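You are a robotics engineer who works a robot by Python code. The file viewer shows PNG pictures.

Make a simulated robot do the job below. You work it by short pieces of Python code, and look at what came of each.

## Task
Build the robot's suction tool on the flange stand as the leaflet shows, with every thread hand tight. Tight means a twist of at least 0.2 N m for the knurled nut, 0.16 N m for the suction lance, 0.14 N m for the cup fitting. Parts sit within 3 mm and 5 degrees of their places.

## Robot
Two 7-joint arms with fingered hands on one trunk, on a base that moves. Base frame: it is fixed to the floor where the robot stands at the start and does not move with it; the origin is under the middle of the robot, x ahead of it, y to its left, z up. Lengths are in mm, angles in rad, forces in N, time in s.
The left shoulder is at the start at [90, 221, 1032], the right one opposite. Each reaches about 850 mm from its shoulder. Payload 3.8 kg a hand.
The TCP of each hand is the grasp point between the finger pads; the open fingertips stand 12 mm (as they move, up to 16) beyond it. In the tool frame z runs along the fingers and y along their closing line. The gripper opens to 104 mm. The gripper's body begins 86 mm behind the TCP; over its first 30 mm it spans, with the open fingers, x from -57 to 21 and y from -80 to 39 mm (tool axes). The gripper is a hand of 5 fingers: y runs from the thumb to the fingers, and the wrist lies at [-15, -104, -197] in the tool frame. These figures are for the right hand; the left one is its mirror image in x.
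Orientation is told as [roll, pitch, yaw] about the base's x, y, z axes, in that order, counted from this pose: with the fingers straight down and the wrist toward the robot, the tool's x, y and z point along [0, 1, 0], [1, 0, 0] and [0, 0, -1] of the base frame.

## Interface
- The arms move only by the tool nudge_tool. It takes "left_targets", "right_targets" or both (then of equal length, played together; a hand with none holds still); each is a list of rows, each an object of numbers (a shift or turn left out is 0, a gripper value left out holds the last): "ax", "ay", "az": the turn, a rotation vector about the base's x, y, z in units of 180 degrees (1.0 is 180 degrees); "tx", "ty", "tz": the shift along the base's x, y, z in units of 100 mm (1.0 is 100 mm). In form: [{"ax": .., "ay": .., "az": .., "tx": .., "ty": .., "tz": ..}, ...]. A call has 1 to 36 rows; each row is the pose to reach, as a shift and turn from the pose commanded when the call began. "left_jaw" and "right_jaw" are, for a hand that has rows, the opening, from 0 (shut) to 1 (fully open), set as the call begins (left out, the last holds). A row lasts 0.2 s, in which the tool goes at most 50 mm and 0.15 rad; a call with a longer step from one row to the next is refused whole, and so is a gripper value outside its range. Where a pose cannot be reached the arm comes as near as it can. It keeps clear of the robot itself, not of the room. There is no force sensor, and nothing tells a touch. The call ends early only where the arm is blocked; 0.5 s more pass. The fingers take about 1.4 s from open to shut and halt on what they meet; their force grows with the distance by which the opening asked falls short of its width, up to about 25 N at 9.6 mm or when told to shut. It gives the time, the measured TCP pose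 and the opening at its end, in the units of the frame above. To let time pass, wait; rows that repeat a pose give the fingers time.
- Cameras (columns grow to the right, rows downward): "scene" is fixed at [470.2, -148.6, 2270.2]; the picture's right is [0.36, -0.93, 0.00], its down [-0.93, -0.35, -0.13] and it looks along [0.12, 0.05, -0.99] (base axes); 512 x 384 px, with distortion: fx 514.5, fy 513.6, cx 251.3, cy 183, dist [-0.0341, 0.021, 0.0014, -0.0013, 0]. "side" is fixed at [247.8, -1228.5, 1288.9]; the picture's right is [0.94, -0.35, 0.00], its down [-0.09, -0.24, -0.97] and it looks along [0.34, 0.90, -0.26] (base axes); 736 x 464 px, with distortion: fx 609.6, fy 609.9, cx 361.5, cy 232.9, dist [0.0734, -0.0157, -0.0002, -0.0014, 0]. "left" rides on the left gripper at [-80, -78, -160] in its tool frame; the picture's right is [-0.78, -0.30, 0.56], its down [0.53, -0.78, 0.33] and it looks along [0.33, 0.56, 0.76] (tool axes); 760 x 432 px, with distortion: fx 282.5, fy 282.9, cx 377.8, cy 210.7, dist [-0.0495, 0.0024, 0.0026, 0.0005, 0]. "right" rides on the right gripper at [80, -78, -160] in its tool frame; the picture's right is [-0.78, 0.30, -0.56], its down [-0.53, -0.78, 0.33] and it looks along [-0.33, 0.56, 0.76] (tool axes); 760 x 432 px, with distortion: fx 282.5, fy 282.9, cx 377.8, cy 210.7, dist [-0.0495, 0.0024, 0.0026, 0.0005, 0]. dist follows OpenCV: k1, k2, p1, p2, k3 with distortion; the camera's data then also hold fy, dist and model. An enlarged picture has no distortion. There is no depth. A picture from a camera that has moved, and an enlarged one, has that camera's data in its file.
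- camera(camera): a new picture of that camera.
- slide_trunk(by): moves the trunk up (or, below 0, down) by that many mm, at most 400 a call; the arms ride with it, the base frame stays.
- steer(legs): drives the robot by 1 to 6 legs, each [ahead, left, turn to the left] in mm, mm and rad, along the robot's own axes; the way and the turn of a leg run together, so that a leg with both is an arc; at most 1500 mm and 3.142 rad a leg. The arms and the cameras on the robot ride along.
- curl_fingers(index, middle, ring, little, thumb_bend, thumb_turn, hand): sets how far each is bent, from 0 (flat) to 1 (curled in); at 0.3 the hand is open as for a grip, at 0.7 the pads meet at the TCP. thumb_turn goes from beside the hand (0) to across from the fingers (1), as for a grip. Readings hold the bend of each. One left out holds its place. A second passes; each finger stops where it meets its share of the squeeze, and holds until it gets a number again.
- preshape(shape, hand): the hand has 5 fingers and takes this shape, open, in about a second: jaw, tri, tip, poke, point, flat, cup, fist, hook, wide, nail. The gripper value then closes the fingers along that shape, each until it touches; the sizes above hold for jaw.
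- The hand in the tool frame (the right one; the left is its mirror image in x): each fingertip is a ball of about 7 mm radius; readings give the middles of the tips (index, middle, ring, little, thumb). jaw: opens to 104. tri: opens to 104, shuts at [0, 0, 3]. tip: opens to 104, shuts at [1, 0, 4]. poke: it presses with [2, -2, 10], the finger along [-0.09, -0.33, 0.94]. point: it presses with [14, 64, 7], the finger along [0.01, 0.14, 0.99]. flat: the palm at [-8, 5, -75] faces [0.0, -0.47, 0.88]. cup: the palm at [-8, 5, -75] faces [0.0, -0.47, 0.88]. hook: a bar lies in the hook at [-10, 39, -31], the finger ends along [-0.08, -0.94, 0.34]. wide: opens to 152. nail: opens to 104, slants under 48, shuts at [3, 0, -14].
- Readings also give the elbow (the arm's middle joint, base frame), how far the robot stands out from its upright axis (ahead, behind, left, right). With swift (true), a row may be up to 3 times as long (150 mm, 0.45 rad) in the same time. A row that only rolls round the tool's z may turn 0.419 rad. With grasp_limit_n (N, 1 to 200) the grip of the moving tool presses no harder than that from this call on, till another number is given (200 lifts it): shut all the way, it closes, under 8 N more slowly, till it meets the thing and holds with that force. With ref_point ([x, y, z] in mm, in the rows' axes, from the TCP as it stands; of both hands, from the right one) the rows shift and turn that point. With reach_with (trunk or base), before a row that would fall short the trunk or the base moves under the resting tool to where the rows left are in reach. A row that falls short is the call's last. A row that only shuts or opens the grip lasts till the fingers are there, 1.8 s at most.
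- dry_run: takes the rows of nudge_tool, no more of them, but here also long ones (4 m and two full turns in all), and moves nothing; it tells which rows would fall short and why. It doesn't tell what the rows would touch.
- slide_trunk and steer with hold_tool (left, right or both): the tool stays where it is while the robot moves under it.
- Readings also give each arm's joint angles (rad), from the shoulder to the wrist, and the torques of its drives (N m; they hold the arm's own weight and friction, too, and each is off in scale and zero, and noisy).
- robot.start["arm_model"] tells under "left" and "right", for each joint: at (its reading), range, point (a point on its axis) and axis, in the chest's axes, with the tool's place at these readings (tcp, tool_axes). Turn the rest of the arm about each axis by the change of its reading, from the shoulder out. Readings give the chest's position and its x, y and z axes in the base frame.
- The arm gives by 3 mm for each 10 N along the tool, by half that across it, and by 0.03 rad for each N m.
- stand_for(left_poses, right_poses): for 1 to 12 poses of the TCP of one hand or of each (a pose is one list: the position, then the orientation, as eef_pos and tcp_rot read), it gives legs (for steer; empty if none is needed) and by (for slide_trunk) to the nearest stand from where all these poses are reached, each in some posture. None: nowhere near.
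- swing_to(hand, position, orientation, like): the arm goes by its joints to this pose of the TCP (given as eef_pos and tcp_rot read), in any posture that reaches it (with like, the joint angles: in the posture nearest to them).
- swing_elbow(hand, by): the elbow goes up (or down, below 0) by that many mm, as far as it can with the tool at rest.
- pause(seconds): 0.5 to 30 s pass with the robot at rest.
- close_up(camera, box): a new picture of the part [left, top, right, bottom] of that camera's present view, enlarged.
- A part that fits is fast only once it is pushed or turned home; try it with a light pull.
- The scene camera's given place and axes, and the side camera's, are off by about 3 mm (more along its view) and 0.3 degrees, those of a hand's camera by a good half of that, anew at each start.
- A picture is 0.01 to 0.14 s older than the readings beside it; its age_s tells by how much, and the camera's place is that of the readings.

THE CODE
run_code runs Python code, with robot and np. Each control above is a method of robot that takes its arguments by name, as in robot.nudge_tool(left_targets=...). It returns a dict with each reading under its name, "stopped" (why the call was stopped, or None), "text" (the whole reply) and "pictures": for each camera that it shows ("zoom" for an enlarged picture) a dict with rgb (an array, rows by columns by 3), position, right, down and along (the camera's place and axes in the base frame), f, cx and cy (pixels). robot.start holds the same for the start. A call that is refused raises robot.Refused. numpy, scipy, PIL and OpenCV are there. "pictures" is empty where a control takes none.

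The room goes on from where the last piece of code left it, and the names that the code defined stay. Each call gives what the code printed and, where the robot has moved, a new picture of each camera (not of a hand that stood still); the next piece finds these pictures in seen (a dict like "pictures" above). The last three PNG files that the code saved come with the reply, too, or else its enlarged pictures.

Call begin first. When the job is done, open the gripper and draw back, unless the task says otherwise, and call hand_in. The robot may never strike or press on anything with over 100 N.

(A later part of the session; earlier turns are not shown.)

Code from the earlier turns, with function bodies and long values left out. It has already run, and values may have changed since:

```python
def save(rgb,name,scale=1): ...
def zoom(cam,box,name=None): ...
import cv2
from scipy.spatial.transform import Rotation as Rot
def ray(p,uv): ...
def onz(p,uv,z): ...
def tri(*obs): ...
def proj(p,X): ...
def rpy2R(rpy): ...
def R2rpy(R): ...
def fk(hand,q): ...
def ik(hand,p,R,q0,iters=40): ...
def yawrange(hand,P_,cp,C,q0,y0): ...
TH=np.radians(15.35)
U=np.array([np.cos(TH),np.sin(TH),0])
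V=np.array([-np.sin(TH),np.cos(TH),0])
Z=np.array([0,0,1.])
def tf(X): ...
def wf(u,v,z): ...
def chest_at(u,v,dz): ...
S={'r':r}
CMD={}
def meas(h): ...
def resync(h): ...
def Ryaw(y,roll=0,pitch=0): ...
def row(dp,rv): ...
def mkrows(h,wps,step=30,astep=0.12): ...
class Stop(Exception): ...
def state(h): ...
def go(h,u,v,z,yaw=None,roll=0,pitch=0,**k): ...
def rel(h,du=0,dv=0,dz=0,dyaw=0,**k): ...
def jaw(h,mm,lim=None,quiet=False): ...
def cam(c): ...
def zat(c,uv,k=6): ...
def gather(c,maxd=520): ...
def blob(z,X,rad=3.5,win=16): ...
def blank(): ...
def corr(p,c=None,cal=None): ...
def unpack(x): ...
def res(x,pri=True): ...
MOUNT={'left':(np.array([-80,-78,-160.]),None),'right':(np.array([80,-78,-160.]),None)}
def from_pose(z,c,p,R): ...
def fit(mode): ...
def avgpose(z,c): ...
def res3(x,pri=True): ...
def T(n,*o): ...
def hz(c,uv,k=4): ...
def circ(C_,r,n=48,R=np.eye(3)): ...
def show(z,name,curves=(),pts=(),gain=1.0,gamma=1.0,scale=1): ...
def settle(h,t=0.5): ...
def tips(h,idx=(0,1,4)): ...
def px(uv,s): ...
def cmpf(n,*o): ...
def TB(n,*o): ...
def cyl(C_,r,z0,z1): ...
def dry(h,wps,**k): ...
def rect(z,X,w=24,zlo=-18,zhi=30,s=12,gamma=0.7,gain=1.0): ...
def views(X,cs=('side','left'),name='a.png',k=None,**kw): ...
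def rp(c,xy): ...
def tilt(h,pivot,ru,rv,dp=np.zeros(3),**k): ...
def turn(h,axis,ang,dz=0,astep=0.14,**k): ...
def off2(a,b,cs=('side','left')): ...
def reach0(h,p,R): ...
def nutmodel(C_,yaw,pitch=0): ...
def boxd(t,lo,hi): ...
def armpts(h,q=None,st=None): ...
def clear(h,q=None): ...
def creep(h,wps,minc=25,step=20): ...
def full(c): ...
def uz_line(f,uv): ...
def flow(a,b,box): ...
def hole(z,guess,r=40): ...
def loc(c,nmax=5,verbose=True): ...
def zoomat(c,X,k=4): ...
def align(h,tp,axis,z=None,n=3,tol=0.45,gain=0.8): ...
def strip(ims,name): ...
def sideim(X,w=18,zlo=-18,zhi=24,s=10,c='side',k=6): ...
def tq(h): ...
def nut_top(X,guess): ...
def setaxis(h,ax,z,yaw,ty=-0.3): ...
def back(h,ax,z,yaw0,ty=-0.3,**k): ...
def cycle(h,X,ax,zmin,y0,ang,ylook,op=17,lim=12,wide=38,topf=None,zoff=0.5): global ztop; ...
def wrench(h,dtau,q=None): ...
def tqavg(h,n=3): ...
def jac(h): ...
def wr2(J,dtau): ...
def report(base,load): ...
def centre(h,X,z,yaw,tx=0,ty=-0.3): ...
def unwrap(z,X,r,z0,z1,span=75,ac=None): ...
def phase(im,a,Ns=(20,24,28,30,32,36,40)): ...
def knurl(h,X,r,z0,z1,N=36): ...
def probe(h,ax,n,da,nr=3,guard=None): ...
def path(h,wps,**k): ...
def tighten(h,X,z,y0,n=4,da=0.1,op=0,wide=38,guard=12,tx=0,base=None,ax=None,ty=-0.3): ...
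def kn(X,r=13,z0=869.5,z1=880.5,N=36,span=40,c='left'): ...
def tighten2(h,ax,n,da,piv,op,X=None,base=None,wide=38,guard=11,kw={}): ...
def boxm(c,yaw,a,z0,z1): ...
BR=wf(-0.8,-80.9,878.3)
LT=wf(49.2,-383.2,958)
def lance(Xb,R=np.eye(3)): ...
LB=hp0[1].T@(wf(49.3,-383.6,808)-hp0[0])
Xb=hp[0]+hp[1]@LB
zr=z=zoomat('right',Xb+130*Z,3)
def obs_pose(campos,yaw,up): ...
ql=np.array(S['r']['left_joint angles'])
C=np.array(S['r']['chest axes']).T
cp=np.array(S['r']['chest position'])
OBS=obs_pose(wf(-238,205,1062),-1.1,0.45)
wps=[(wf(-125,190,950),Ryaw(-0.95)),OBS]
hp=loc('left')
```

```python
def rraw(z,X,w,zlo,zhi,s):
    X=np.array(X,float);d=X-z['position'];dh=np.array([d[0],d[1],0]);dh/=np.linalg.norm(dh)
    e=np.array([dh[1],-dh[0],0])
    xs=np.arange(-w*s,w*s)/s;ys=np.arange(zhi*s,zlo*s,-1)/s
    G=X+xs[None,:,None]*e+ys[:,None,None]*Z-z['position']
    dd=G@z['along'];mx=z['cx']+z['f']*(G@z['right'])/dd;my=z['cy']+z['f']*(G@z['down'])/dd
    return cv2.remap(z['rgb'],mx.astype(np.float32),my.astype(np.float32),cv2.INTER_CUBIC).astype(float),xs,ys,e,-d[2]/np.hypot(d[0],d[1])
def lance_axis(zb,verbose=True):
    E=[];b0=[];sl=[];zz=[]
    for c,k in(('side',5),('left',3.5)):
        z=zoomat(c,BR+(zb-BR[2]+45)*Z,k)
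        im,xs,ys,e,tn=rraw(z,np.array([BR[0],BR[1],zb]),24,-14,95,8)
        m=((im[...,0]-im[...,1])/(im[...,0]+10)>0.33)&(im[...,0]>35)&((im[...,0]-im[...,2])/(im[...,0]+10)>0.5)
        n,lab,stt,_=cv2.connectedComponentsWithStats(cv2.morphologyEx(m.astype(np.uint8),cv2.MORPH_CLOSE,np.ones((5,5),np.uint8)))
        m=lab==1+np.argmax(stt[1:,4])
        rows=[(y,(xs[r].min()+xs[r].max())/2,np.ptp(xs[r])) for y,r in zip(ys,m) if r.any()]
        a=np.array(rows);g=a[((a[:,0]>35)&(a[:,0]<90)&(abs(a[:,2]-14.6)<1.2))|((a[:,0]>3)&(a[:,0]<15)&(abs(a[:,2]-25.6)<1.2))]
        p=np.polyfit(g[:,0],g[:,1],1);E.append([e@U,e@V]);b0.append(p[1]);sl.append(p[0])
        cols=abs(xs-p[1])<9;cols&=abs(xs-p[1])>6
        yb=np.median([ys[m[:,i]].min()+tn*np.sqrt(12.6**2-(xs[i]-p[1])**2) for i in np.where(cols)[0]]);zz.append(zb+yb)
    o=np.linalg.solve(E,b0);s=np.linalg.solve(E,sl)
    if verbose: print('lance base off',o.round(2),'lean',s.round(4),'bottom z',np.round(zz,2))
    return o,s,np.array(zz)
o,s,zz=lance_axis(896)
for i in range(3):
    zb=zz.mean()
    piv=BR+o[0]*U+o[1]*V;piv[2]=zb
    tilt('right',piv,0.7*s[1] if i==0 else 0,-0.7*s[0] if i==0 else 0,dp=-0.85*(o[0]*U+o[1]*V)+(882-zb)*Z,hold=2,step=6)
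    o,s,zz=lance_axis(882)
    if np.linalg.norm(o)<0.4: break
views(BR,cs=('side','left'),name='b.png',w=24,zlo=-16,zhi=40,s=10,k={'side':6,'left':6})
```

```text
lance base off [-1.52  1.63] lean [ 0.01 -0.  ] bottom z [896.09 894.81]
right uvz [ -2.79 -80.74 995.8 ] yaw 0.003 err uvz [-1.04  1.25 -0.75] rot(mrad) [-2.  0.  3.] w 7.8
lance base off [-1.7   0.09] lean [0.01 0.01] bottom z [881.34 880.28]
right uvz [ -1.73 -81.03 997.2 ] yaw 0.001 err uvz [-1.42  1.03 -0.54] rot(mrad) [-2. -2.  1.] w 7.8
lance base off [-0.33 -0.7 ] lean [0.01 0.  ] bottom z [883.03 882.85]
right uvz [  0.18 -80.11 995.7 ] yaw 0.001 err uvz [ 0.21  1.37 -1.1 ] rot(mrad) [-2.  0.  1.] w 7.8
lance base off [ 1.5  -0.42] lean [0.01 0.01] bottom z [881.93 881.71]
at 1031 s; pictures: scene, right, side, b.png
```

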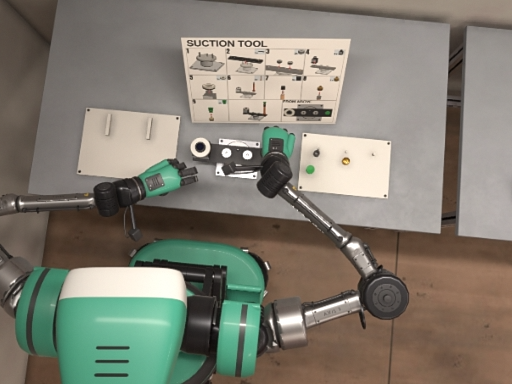

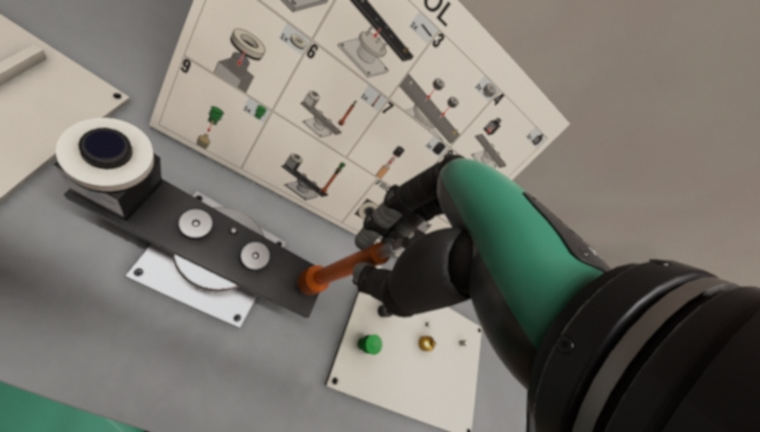

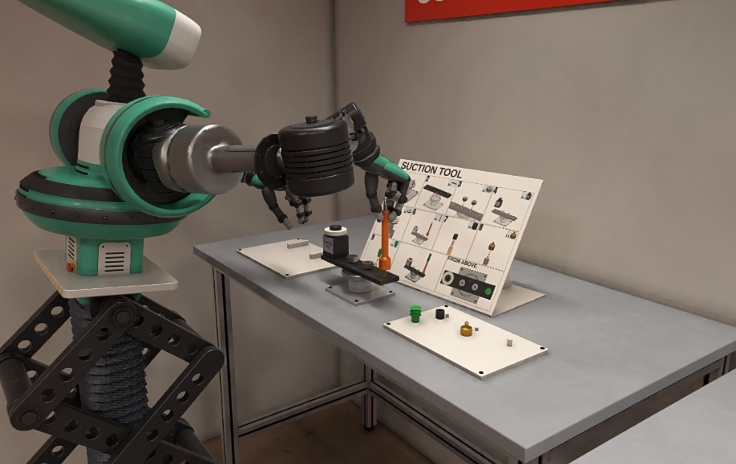

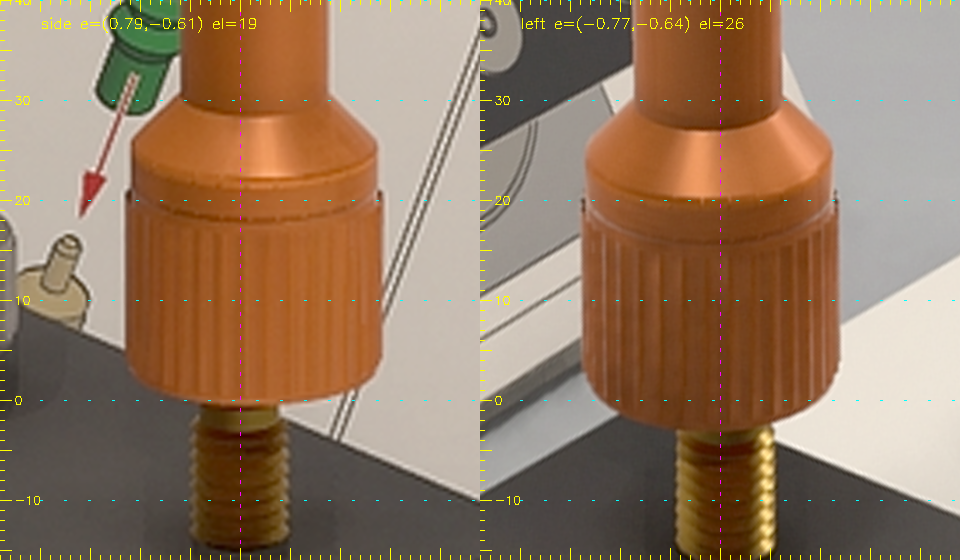

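```python
rel('right',du=-1.3,dz=-1.5,hold=2)
for i in range(3):
    loc('left',verbose=False);o,s,zz=lance_axis(880)
    if np.linalg.norm(o)<0.6: break
    rel('right',du=-0.6*o[0],dv=-0.6*o[1],hold=2)
views(BR,cs=('side','left'),name='b.png',w=24,zlo=-16,zhi=40,s=10,k={'side':6,'left':6})
```

```text
right uvz [ -3.3  -80.71 995.3 ] yaw 0.003 err uvz [-1.97  0.77  0.  ] rot(mrad) [-2.  0.  3.] w 9.3
lance base off [-1.97  0.4 ] lean [0.02 0.01] bottom z [880.48 880.12]
right uvz [ -0.68 -79.87 995.5 ] yaw 0.001 err uvz [-0.54  1.85  0.2 ] rot(mrad) [-2.  0.  1.] w 9.3
lance base off [-1.23 -0.11] lean [0.03 0.01] bottom z [881.12 881.02]
right uvz [ -0.13 -81.27 996.  ] yaw 0.001 err uvz [-0.72  0.39  0.7 ] rot(mrad) [-2.  0.  1.] w 9.3
lance base off [ 0.03 -0.19] lean [0.03 0.01] bottom z [880.59 880.69]
at 1033 s; pictures: scene, side, b.png
```

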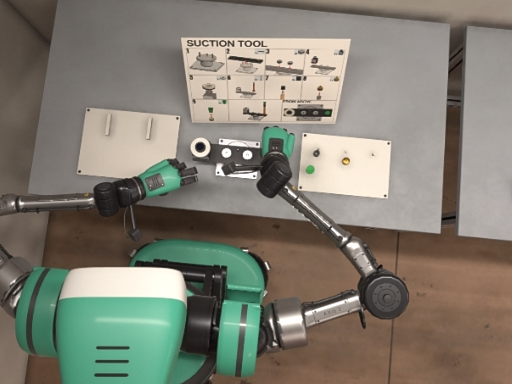

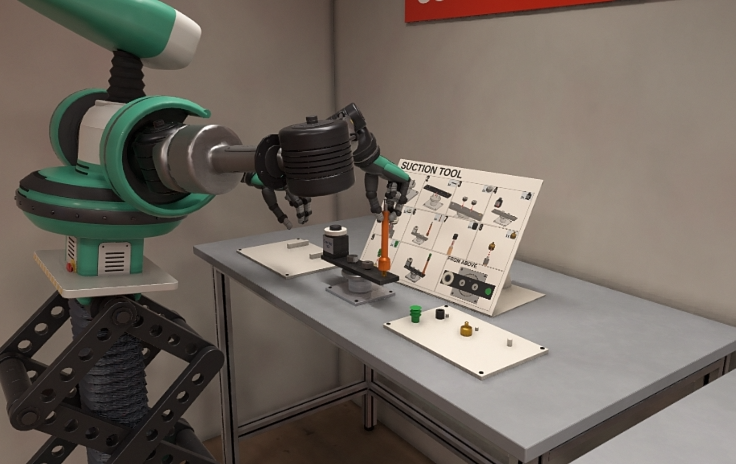

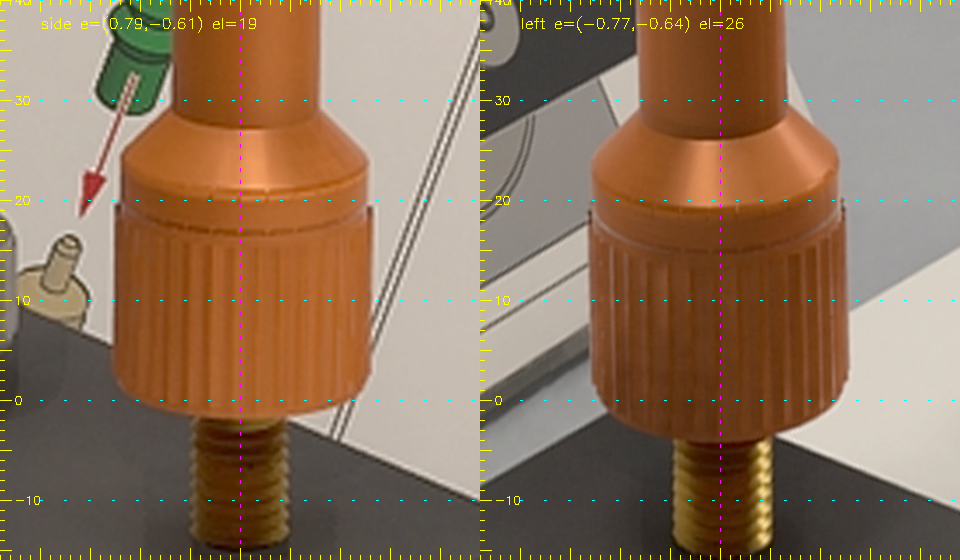

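```python
np.set_printoptions(precision=3)
t0=tqavg('right');J=jac('right')
rel('right',dz=-4.5,step=2.5,hold=2)
t=tqavg('right',2);print(wr2(J,t-t0).round(2))
loc('left',verbose=False);o,s,zz=lance_axis(876)
views(BR,cs=('side','left'),name='b.png',w=24,zlo=-16,zhi=40,s=10,k={'side':6,'left':6})
```

```text
right uvz [  0.64  -80.337 989.9  ] yaw 0.003 err uvz [ 0.051  1.316 -0.898] rot(mrad) [-2.  0.  3.] w 9.3
[ 0.28 -0.05 -0.43  0.02  0.   -0.01]
lance base off [ 0.01 -0.29] lean [0.025 0.009] bottom z [875.72 875.83]
at 1035 s; pictures: scene, right, side, b.png
```

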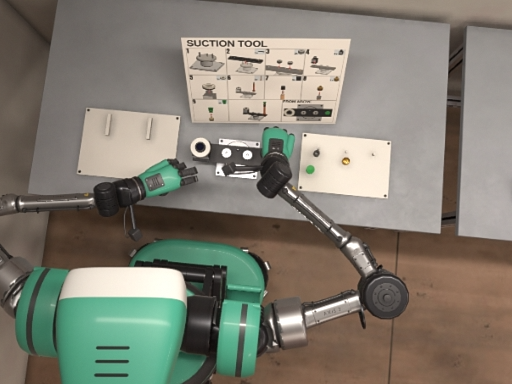

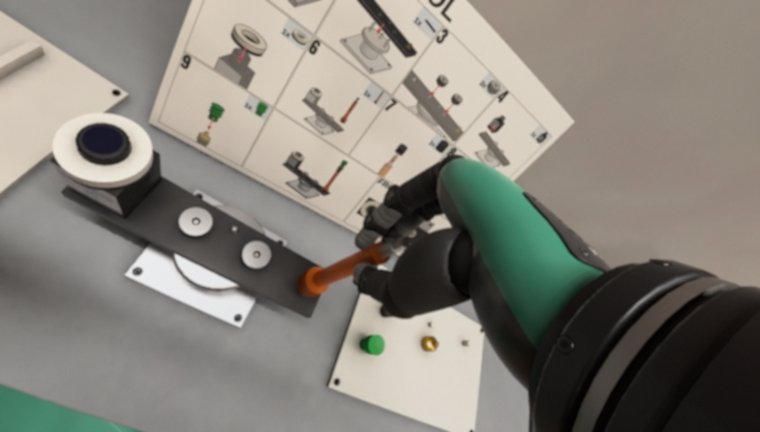

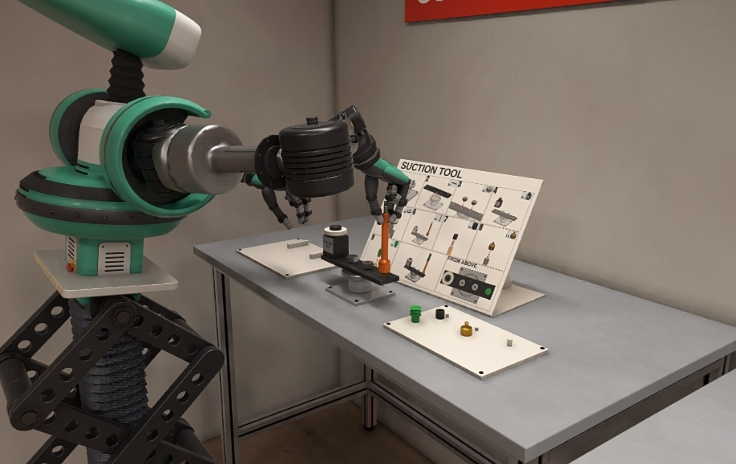

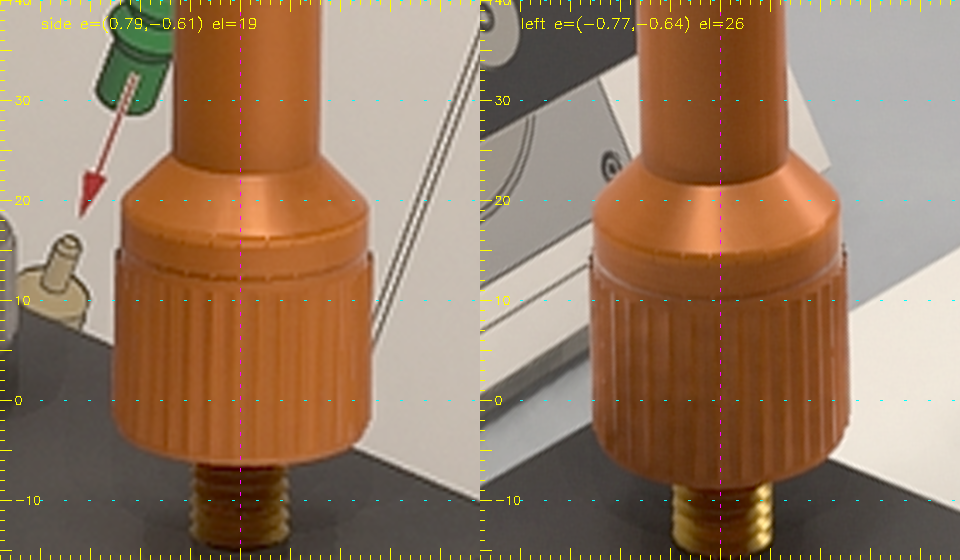

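```python
piv=BR.copy();piv[2]=876
tilt('right',piv,0.006,-0.02,dp=-1.5*Z,hold=2)
loc('left',verbose=False);o,s,zz=lance_axis(874.5)
for i in range(4):
    rel('right',dz=-2,du=-50*s[0],dv=-50*s[1],hold=2,quiet=True)
    t=tqavg('right',2);w=wr2(J,t-t0);print(w.round(2),state('right'))
    zo=zz.mean();loc('left',verbose=False);o,s,zz=lance_axis(zo-1)
    if w[2]<-2.0: break
views(BR,cs=('side','left'),name='b.png',w=24,zlo=-22,zhi=34,s=10,k={'side':6,'left':6})
```

```text
right uvz [ -1.992 -80.859 989.2  ] yaw 0.001 err uvz [-0.285  1.483 -0.097] rot(mrad) [-1.  1.  1.] w 9.3
lance base off [-0.01  0.13] lean [0.005 0.003] bottom z [875.31 875.11]
[ 0.46  0.35 -0.79  0.01 -0.02 -0.03] right uvz [ -2.676 -81.086 986.5  ] yaw 0.001 err uvz [-0.698  1.389 -0.797] rot(mrad) [-1.  1.  1.] w 9.3
lance base off [-0.49 -0.42] lean [0.007 0.003] bottom z [871.91 872.35]
[ 1.44  0.48 -1.96  0.02 -0.01 -0.03] right uvz [ -2.782 -81.471 985.4  ] yaw 0.001 err uvz [-0.471  1.168  0.103] rot(mrad) [-1.  1.  1.] w 9.7
lance base off [-0.21 -0.26] lean [0.    0.001] bottom z [870.32 870.73]
[ 0.9   0.53 -5.29  0.01 -0.01 -0.03] right uvz [ -2.686 -81.498 984.8  ] yaw 0.001 err uvz [-0.365  1.189  1.503] rot(mrad) [-3. -3.  1.] w 9.9
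lance base off [-0.18 -0.15] lean [0.001 0.001] bottom z [870.31 870.83]
at 1039 s; pictures: scene, right, side, b.png
```

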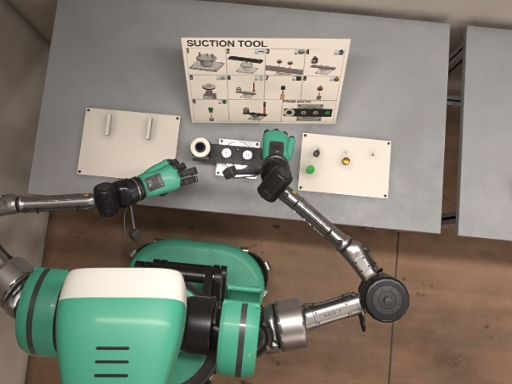

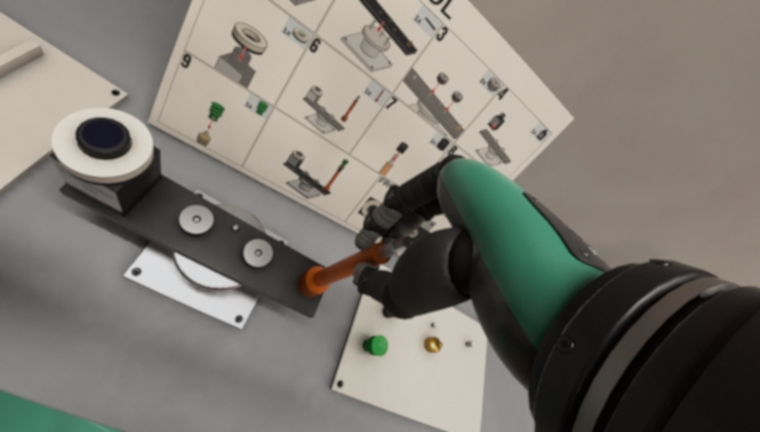

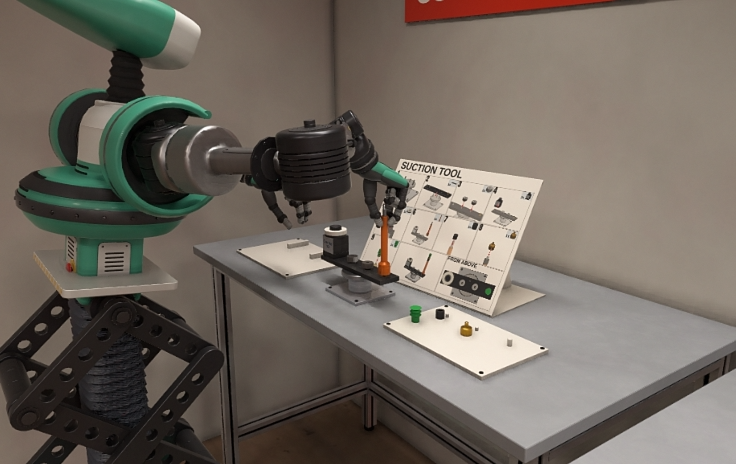

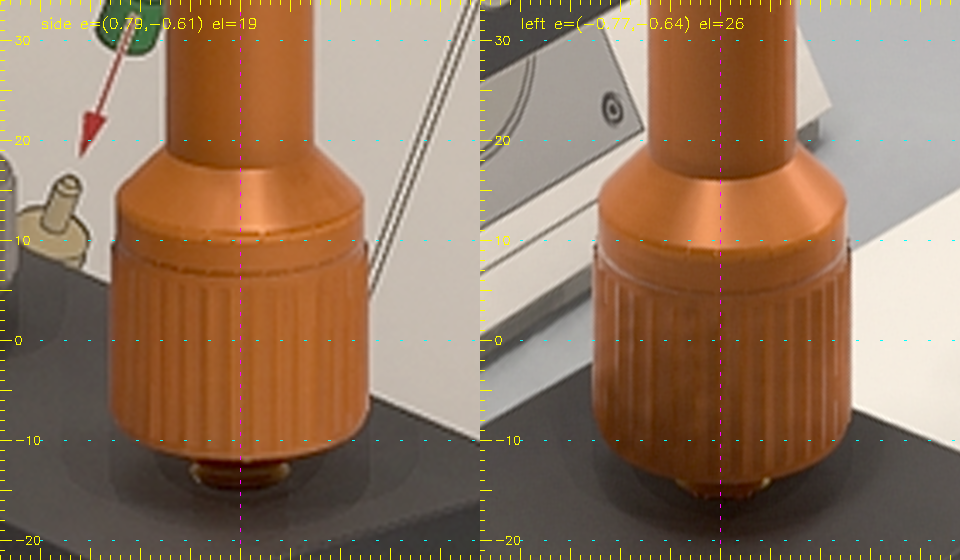

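```python
rel('right',dz=1,quiet=True)
p,R=CMD['right'];print(tf(p))
hp=loc('right')
AXL=BR+(p-hp[0])*[1,1,0];print(tf(AXL))
turn('right',AXL,-1.1,dz=-0.3,hold=1)
print(S['r']['right_joint angles'],S['r']['right_fingertips'])
loc('left',verbose=False);o,s,zz=lance_axis(870)
views(BR,cs=('side','left'),name='b.png',w=24,zlo=-22,zhi=34,s=10,k={'side':6,'left':6})
```

```text
[ -2.321 -82.686 984.297]
loc right ['sNR', 'sNL', 'rNL', 'lFR'] rms 0.02 tcp [ -2.384 -80.62  984.7  ] vs cmd [-0.063  2.066  0.403]
[ -0.737 -82.966 878.3  ]
right uvz [ -1.719 -80.622 983.5  ] yaw -1.099 err uvz [-0.513  0.805 -0.497] rot(mrad) [ 3. -0.  1.] w 8.9
[2.005, 0.88, -1.782, 2.063, 1.197, -1.911, 2.182] [[7.5, 11.2, 4.3], [-8.9, 11.1, 3.9], [-24.9, -4.0, -66.4], [-37.3, -4.6, -71.1], [-0.9, -11.2, 1.9]]
lance base off [-0.23 -0.18] lean [0.001 0.   ] bottom z [870.15 870.64]
at 1042 s; pictures: scene, right, side, b.png
```

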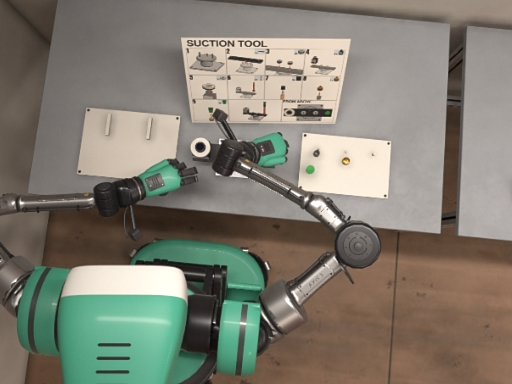

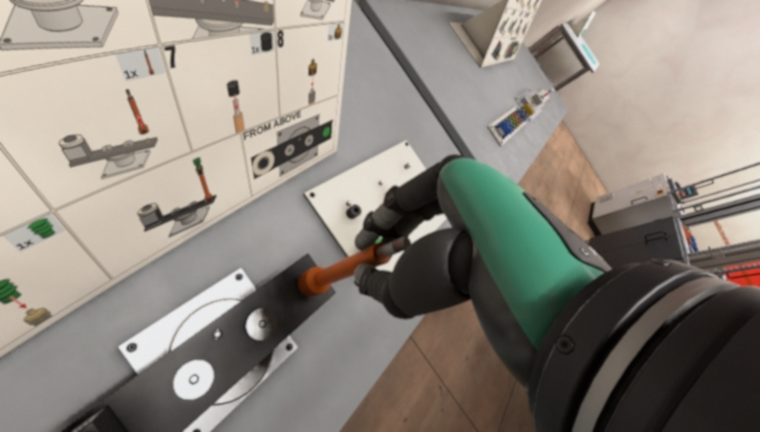

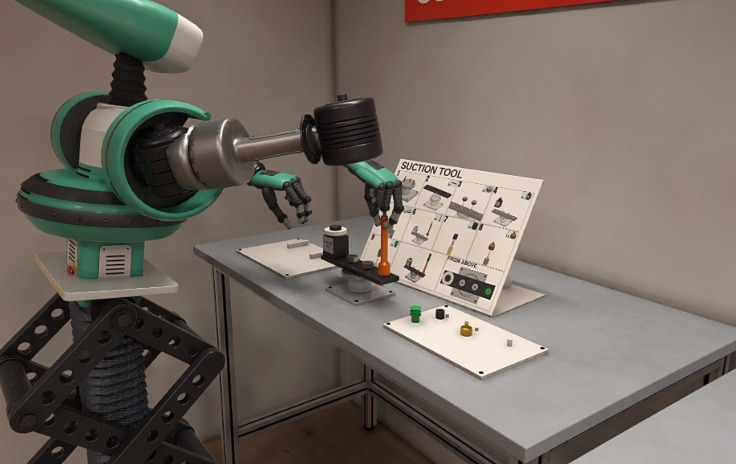

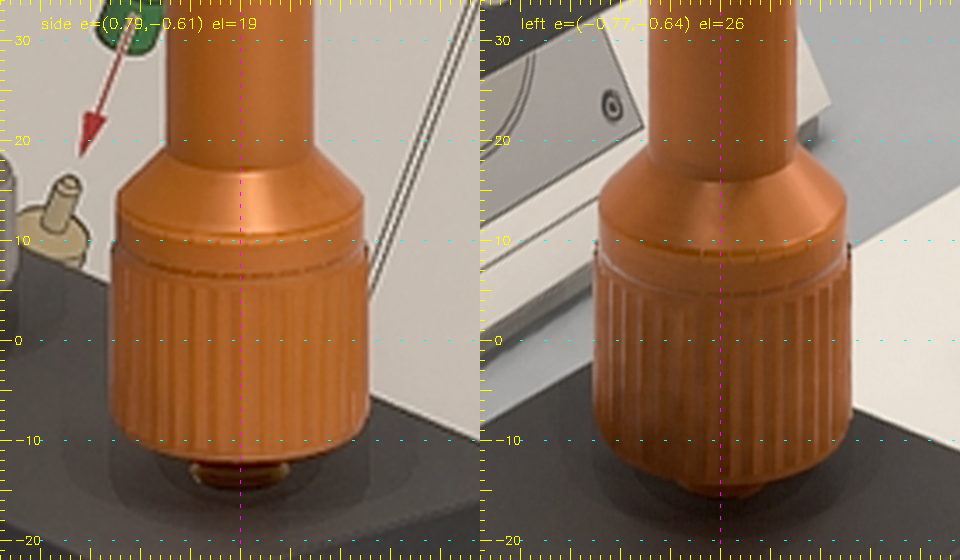

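```python
jaw('right',26)
loc('left',verbose=False);o,s,zz=lance_axis(870)
AXL=BR+np.array([0.3*U[0]-1.3*V[0],0.3*U[1]-1.3*V[1],0])
wp=[setaxis('right',AXL,985,y,-1.0) for y in np.linspace(-1.1,2.1,24)]
dry('right',wp,astep=0.16)
back('right',AXL,985,0.5,ty=-1.0);print(S['r']['right_joint angles']);hp=loc('right');print(tf(hp[0]+hp[1]@[0,1.0,0])-tf(BR))
back('right',AXL,985,2.1,ty=-1.0);print(S['r']['right_joint angles'],clear('right'));hp=loc('right');print(tf(hp[0]+hp[1]@[0,1.0,0])-tf(BR))
```

```text
right uvz [ -1.612 -79.097 983.5  ] yaw -1.095 err uvz [-0.406  2.331 -0.497] rot(mrad) [ 3. -3.  5.] w 25.9 [[9.7, 20.3, 3.4], [-8.9, 20.0, 4.0], [-25.3, -5.9, -56.8], [-37.8, -8.1, -63.6], [-0.5, -20.1, 3.2]]
lance base off [-0.2  -0.16] lean [0. 0.] bottom z [870.15 870.62]
right hand would fall short: row 24 (row 24: joint 3, 7 at its end (1 is at the shoulder); short by 2.0 mm and 1.745 rad; another posture of the arm reaches the last pose; with reach_with the robot looks for a place from which the rows are in reach)
right fingertips at the last pose, as now bent (base frame): [[699.0, -90.0, 981.0], [711.0, -78.0, 981.0], [741.0, -84.0, 1042.0], [750.0, -76.0, 1049.0], [734.0, -112.0, 982.0]]
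right uvz [ -0.78  -79.843 985.2  ] yaw 0.503 err uvz [0.598 2.836 0.2  ] rot(mrad) [-3. -1.  3.] w 26.2
[1.909, 1.367, -1.684, 2.138, 1.459, -1.002, 0.318]
loc right ['sNR', 'sNL', 'rNL', 'lNR', 'lFR'] rms 0.05 tcp [ -0.445 -79.536 985.347] vs cmd [0.933 3.143 0.347]
[  1.234   1.842 107.044]
right uvz [ -1.213 -81.799 985.4  ] yaw 2.102 err uvz [-1.218  1.265  0.4  ] rot(mrad) [6. 2. 2.] w 26.2
[1.815, 0.962, -1.634, 1.454, 2.281, -1.62, -1.585] sh [-429.  -71. 1151.] el [-239. -294. 1170.] wr [  64. -166. 1183.] {'upper': 322, 'elbow': 302, 'fore': 333, 'wrist': 327, 'hand': 135, 'cam': 315}
loc right ['rNL', 'sNR', 'sFR', 'sNL', 'lNR'] rms 0.02 tcp [ -1.566 -80.245 984.932] vs cmd [-1.57   2.819 -0.068]
[ -1.272   1.518 106.638]
at 1049 s; pictures: scene, right, side, 2197_zoom.png, 2198_zoom.png, 2199_zoom.png
```

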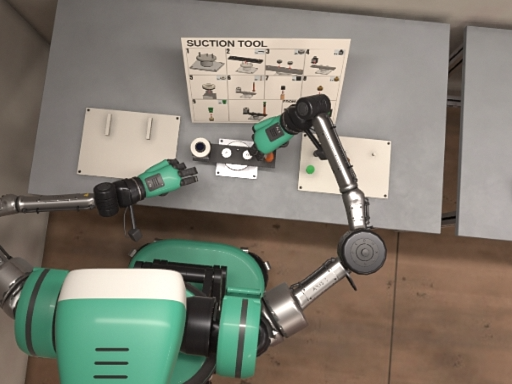

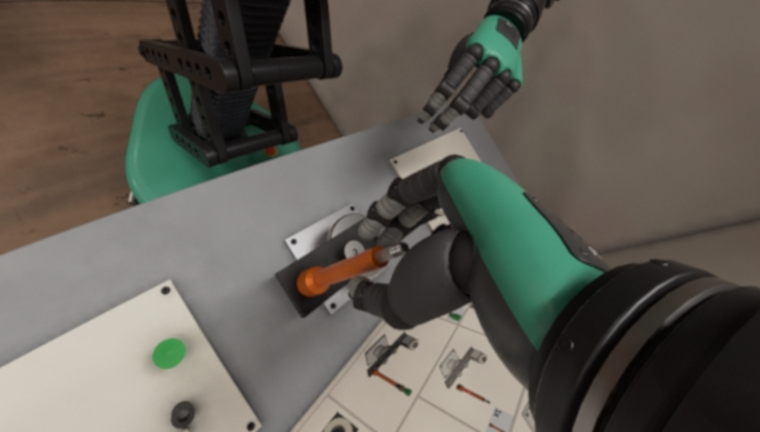

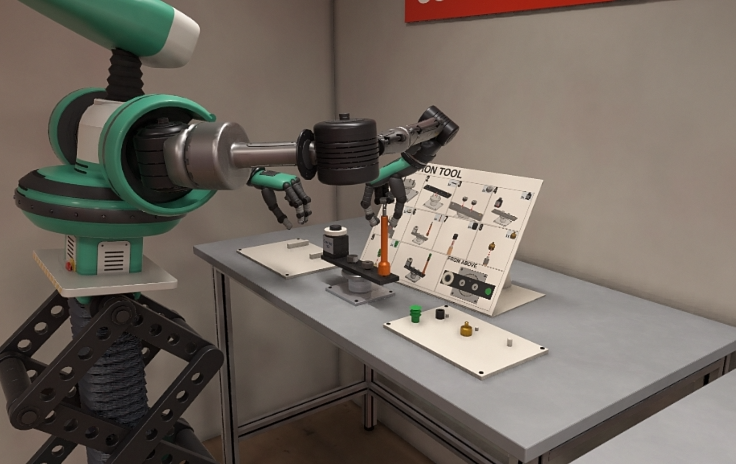

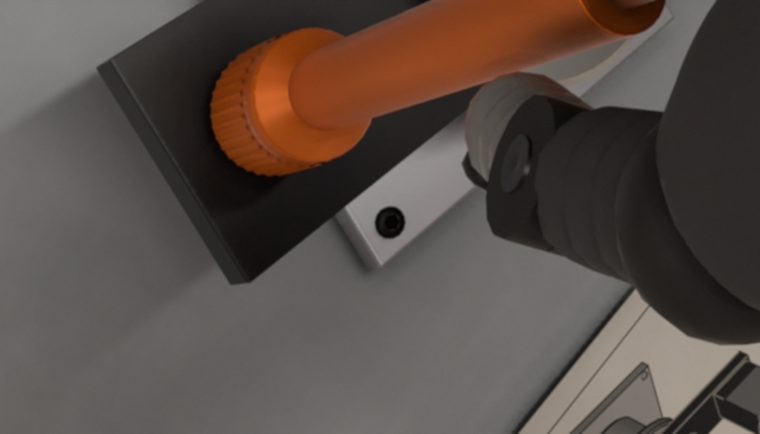

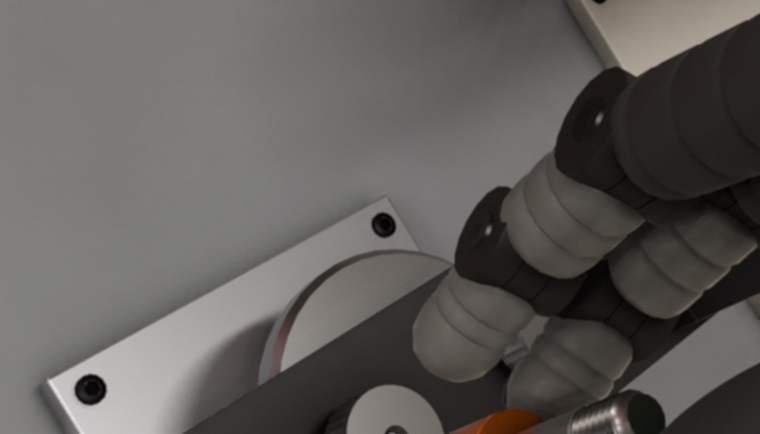

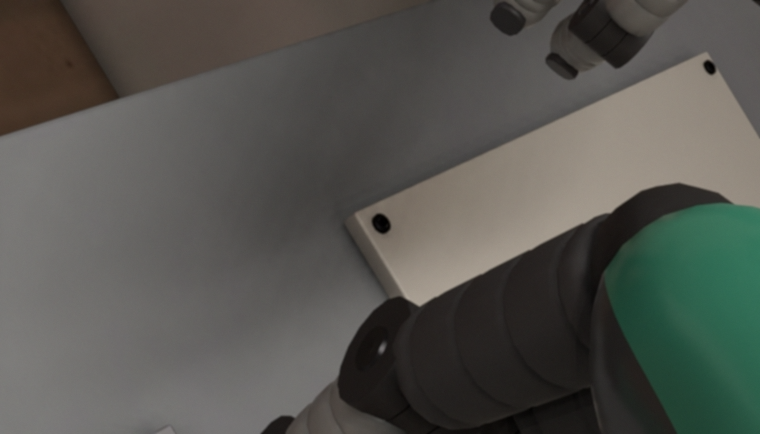

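```python
AXL=AXL-1.6*V
zl_=870.15
def lstroke(op=1,lim=10,ang=2.8,y0=2.1,wide=26):
    global zl_
    z=zl_+114.5
    y=R2rpy(CMD['right'][1])[2]-TH
    back('right',AXL,z,y0,ty=-1.0,quiet=True)
    jaw('right',op,lim=lim,quiet=True)
    turn('right',AXL,-ang,dz=-ang/(2*np.pi)*1.5,hold=1,quiet=True)
    s1=state('right');f=[S['r']['right_fingertips'][k] for k in(0,1,4)];t=tq('right')[4:]
    jaw('right',wide,quiet=True)
    loc('left',verbose=False);o,s,zz=lance_axis(zl_-0.6,verbose=False)
    d=zz[0]-zl_;zl_=zz[0];print('bottom',zz.round(2),'d',round(d,2),o.round(1),s.round(3),'|',s1,t,f)
    return d
for i in range(2): lstroke()
views(BR,cs=('side','left'),name='b.png',w=24,zlo=-22,zhi=34,s=10,k={'side':6,'left':6})
```

```text
bottom [869.62 870.4 ] d -0.53 [-0.2 -0.2] [0.001 0.001] | right uvz [ -2.3   -81.604 983.4  ] yaw -0.703 err uvz [-1.035  1.552 -0.582] rot(mrad) [-4. -5. -3.] w 7.0 [-0.63 -0.48 -0.07] [[9.6, 8.6, 4.1], [-8.9, 9.9, 4.4], [1.0, -11.6, 3.2]]
bottom [869.   869.94] d -0.62 [-0.2 -0.2] [0.001 0.   ] | right uvz [ -2.703 -81.182 983.3  ] yaw -0.701 err uvz [-1.438  1.974 -0.15 ] rot(mrad) [ 2. -4. -1.] w 3.5 [-0.39 -0.47 -0.02] [[9.8, 7.8, 5.1], [-9.0, 8.6, 3.9], [1.0, -11.9, 2.1]]
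at 1070 s; pictures: scene, right, side, b.png
```

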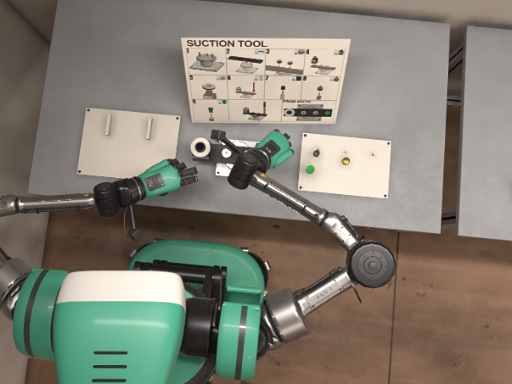

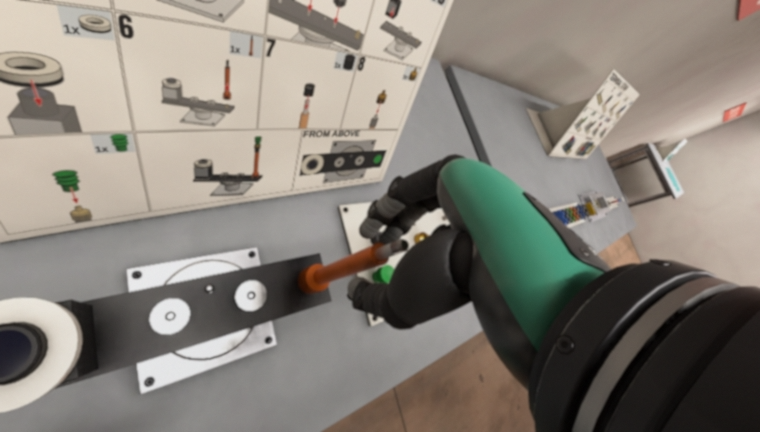

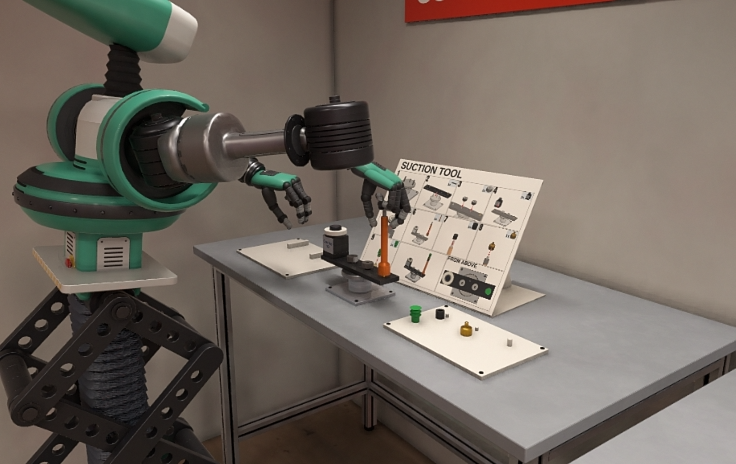

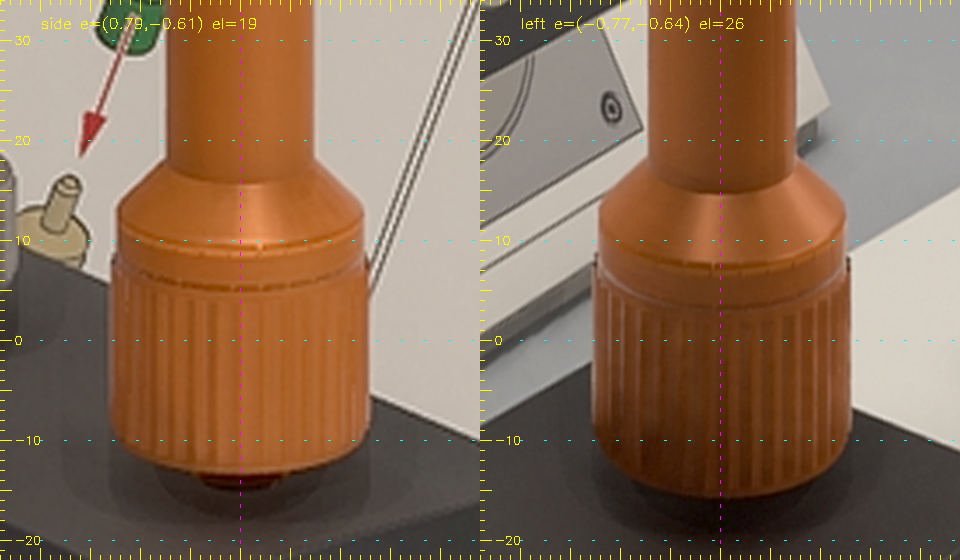

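```python
for i in range(6):
    d=lstroke()
    if d>-0.25: break
print(S['r']['chest position'],S['r']['right_joint angles'],state('left'))
views(BR,cs=('side','left'),name='b.png',w=24,zlo=-24,zhi=30,s=10,k={'side':6,'left':6})
```

```text
bottom [868.43 869.09] d -0.58 [-0.1 -0.2] [0.    0.001] | right uvz [ -2.404 -80.849 983.3  ] yaw -0.702 err uvz [-1.139  2.306  0.466] rot(mrad) [ 0. -4. -2.] w 6.2 [-1.25 -0.78  0.01] [[8.7, 10.0, 4.3], [-9.7, 9.2, 2.9], [0.0, -10.9, 2.7]]
bottom [867.78 868.58] d -0.65 [-0.1 -0.2] [0.001 0.001] | right uvz [ -1.307 -80.632 982.4  ] yaw -0.703 err uvz [-0.042  2.524  0.141] rot(mrad) [ 3.  2. -3.] w 6.7 [-0.26 -0.73 -0.08] [[9.1, 8.3, 4.1], [-8.7, 10.4, 4.5], [-0.5, -13.4, 3.2]]
bottom [867.2  868.82] d -0.58 [-0.1 -0.2] [0.001 0.001] | right uvz [ -0.886 -80.229 981.6  ] yaw -0.703 err uvz [ 0.379  2.927 -0.008] rot(mrad) [-1. -7. -3.] w 7.5 [-1.13 -0.92 -0.02] [[8.6, 9.4, 3.4], [-8.0, 10.3, 3.5], [-0.3, -11.0, 2.6]]
bottom [866.56 867.94] d -0.63 [-0.1 -0.2] [0.001 0.   ] | right uvz [ -0.956 -80.106 981.4  ] yaw -0.704 err uvz [0.309 3.049 0.371] rot(mrad) [ 0. -6. -4.] w 6.8 [-1.19 -1.03 -0.05] [[8.7, 8.6, 4.3], [-9.2, 10.5, 4.4], [0.2, -11.9, 2.4]]
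bottom [865.96 868.28] d -0.61 [-0.1 -0.2] [0.001 0.   ] | right uvz [ -1.649 -80.745 980.9  ] yaw -0.704 err uvz [-0.385  2.41   0.504] rot(mrad) [ 0. -3. -4.] w 6.4 [-1.12 -0.82 -0.02] [[9.4, 9.2, 3.9], [-8.0, 10.1, 4.1], [0.0, -11.8, 3.0]]
bottom [865.32 868.82] d -0.64 [-0.1 -0.3] [0.001 0.002] | right uvz [ -2.175 -80.394 979.4  ] yaw -0.699 err uvz [-0.91   2.762 -0.389] rot(mrad) [0. 4. 1.] w 7.7 [-0.84 -0.52 -0.08] [[8.8, 8.9, 4.2], [-9.0, 10.3, 2.7], [0.4, -11.0, 2.8]]
[203.7, 1.4, 1167.7] [2.037, 1.018, -1.894, 2.169, 1.079, -1.616, 1.836] left uvz [-94.388 126.912 957.3  ] yaw -1.127 err uvz [-1.547  1.521 -1.379] rot(mrad) [-3.  0. -4.] w 24.1
at 1142 s; pictures: scene, right, side, b.png
```

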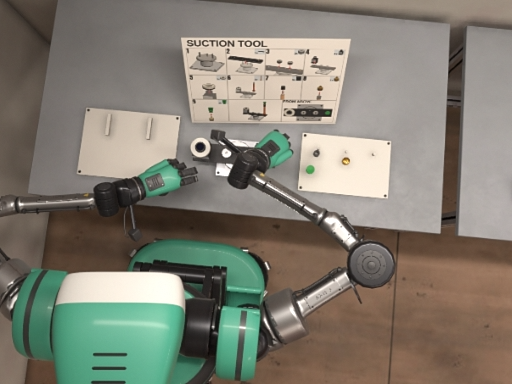

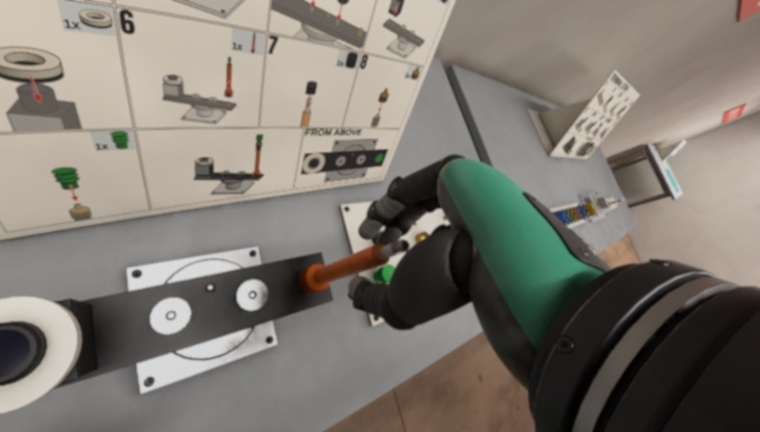

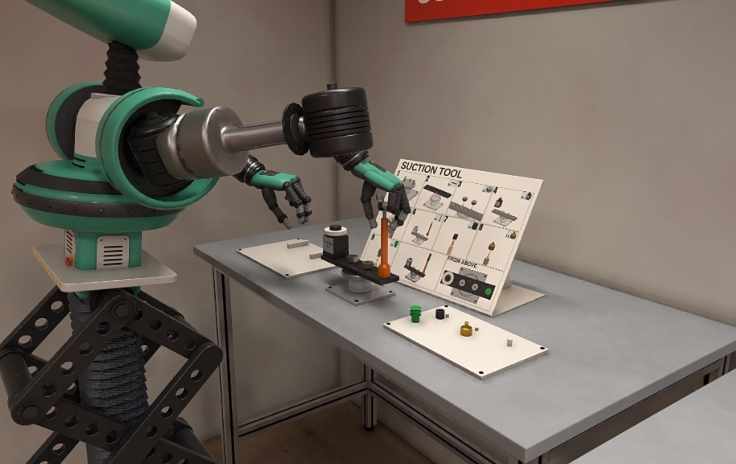

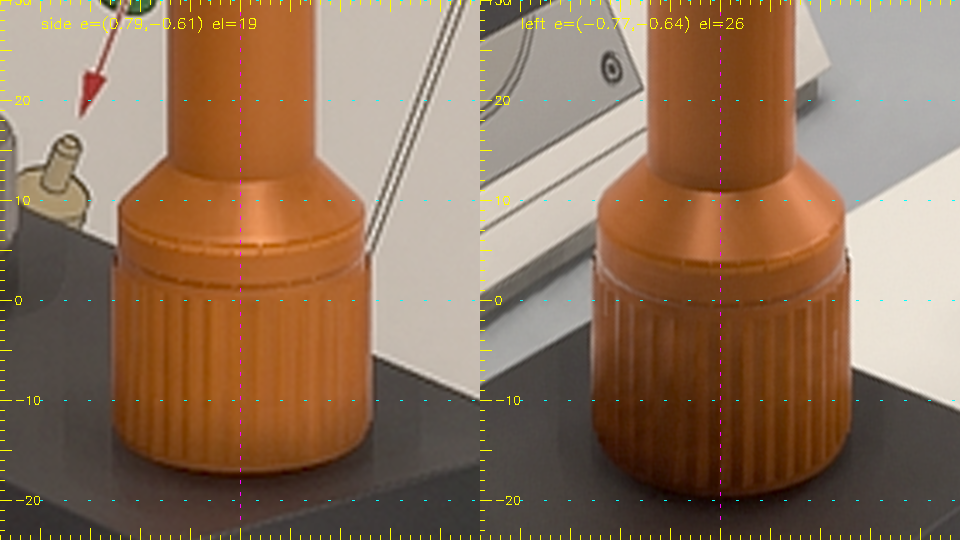

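```python
AXL=AXL-0.3*V
for i in range(3):
    d=lstroke()
    if d>-0.4: break
views(BR,cs=('side','left'),name='b.png',w=24,zlo=-24,zhi=30,s=10,k={'side':6,'left':6})
```

```text
bottom [864.63 867.17] d -0.69 [-0.  -0.2] [0.001 0.001] | right uvz [ -1.124 -81.097 980.3  ] yaw -0.700 err uvz [0.141 2.359 1.147] rot(mrad) [ 4. -5.  0.] w 8.5 [-0.74 -0.6  -0.02] [[8.7, 9.4, 4.7], [-8.9, 9.8, 2.5], [-1.1, -12.7, 1.4]]
bottom [864.47 867.36] d -0.16 [-0.  -0.2] [0.001 0.   ] | right uvz [ -0.982 -80.203 979.6  ] yaw -0.696 err uvz [0.283 3.253 1.141] rot(mrad) [10. -6.  4.] w 6.7 [-0.55 -1.09 -0.05] [[8.7, 8.1, 4.4], [-8.6, 10.4, 3.7], [1.2, -11.6, 3.5]]
at 1167 s; pictures: scene, side, b.png
```

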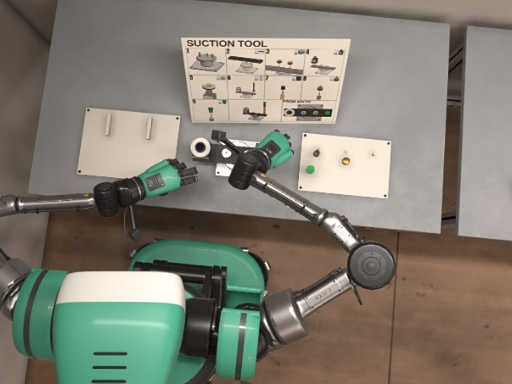

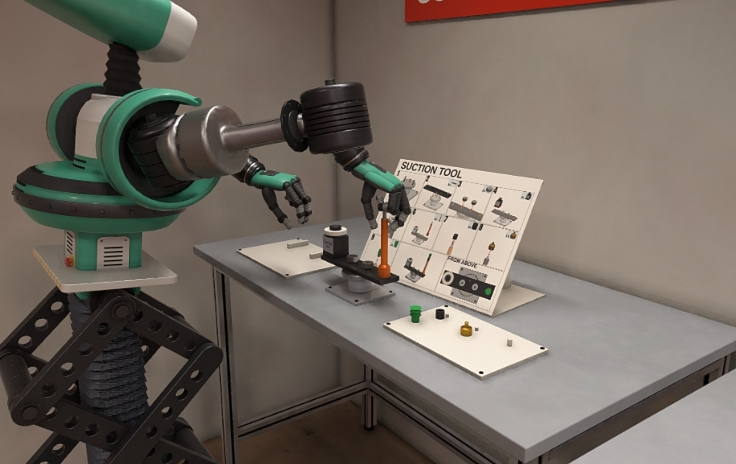

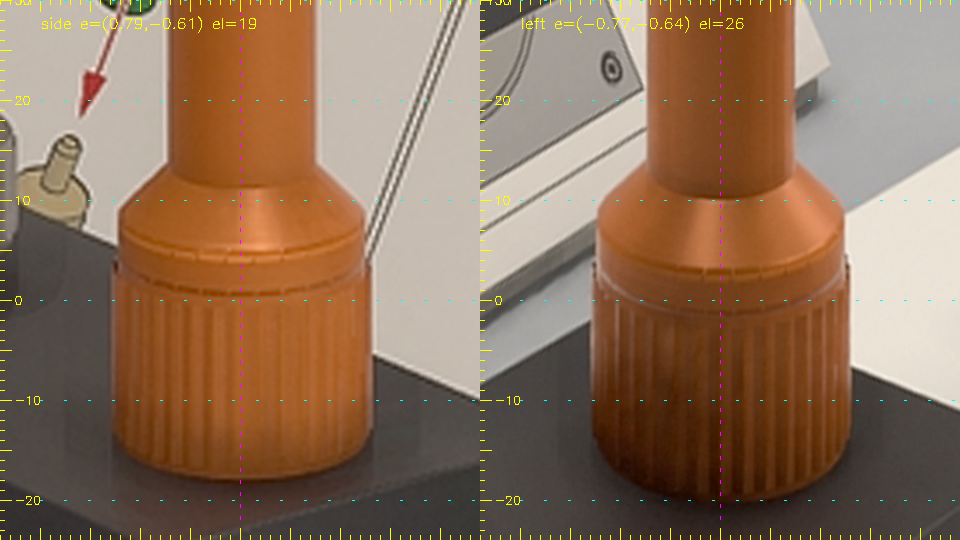

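```python
LX=wf(-0.9,-81.1,878.3)
KW=dict(r=12.8,z0=870,z1=881,N=36,span=45)
z=zoomat('left',LX,6);im,a=unwrap(z,LX,12.8,870,881,span=50);print(phase(im,a,(28,30,32,34,35,36,38,40)))
AX=centre('right',LX,979,0.7,ty=-0.8)
base=tighten2('right',AX,8,0.1,0,0,X=LX,wide=26,guard=0.5,kw=KW)
```

```text
{28: (np.float64(3.2), np.float64(4.9)), 30: (np.float64(6.2), np.float64(1.9)), 32: (np.float64(9.6), np.float64(-0.4)), 34: (np.float64(12.4), np.float64(-2.1)), 35: (np.float64(13.5), np.float64(2.3)), 36: (np.float64(14.3), np.float64(-3.5)), 38: (np.float64(14.2), np.float64(4.7)), 40: (np.float64(10.8), np.float64(2.9))}
centred, left over [-0.391  0.65  -0.231]
wrench [-3.415  2.164  1.545  0.023 -0.014 -0.056] [[9.6, 8.8, 3.8], [-9.2, 7.7, 2.8], [0.3, -11.3, 2.3]] 3.8 (14.9, 3.0)
wrench [-4.49   2.542 -0.224  0.029 -0.001 -0.156] [[12.2, 9.0, 4.1], [-7.1, 7.8, 2.2], [-0.2, -9.7, 2.5]] 3.9 (13.7, -4.2)
wrench [-2.383  2.914  0.903  0.017 -0.002 -0.094] [[12.2, 9.0, 4.1], [-7.5, 8.8, 2.6], [-0.7, -9.9, 2.2]] 4.1 (13.3, 0.0)
wrench [ 5.994  2.105  1.451  0.009 -0.015 -0.066] [[12.3, 6.2, 3.3], [-11.2, -0.8, 0.2], [-2.8, -8.2, 0.9]] 1.3 (13.2, 2.5)
wrench [ 7.34   4.239  1.094  0.011 -0.006 -0.126] [[7.2, 13.1, 6.6], [-11.1, -2.2, -1.4], [-3.6, -8.5, 1.0]] 0.1 (13.3, -2.0)
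at 1198 s; pictures: scene, right, side, a.png
```

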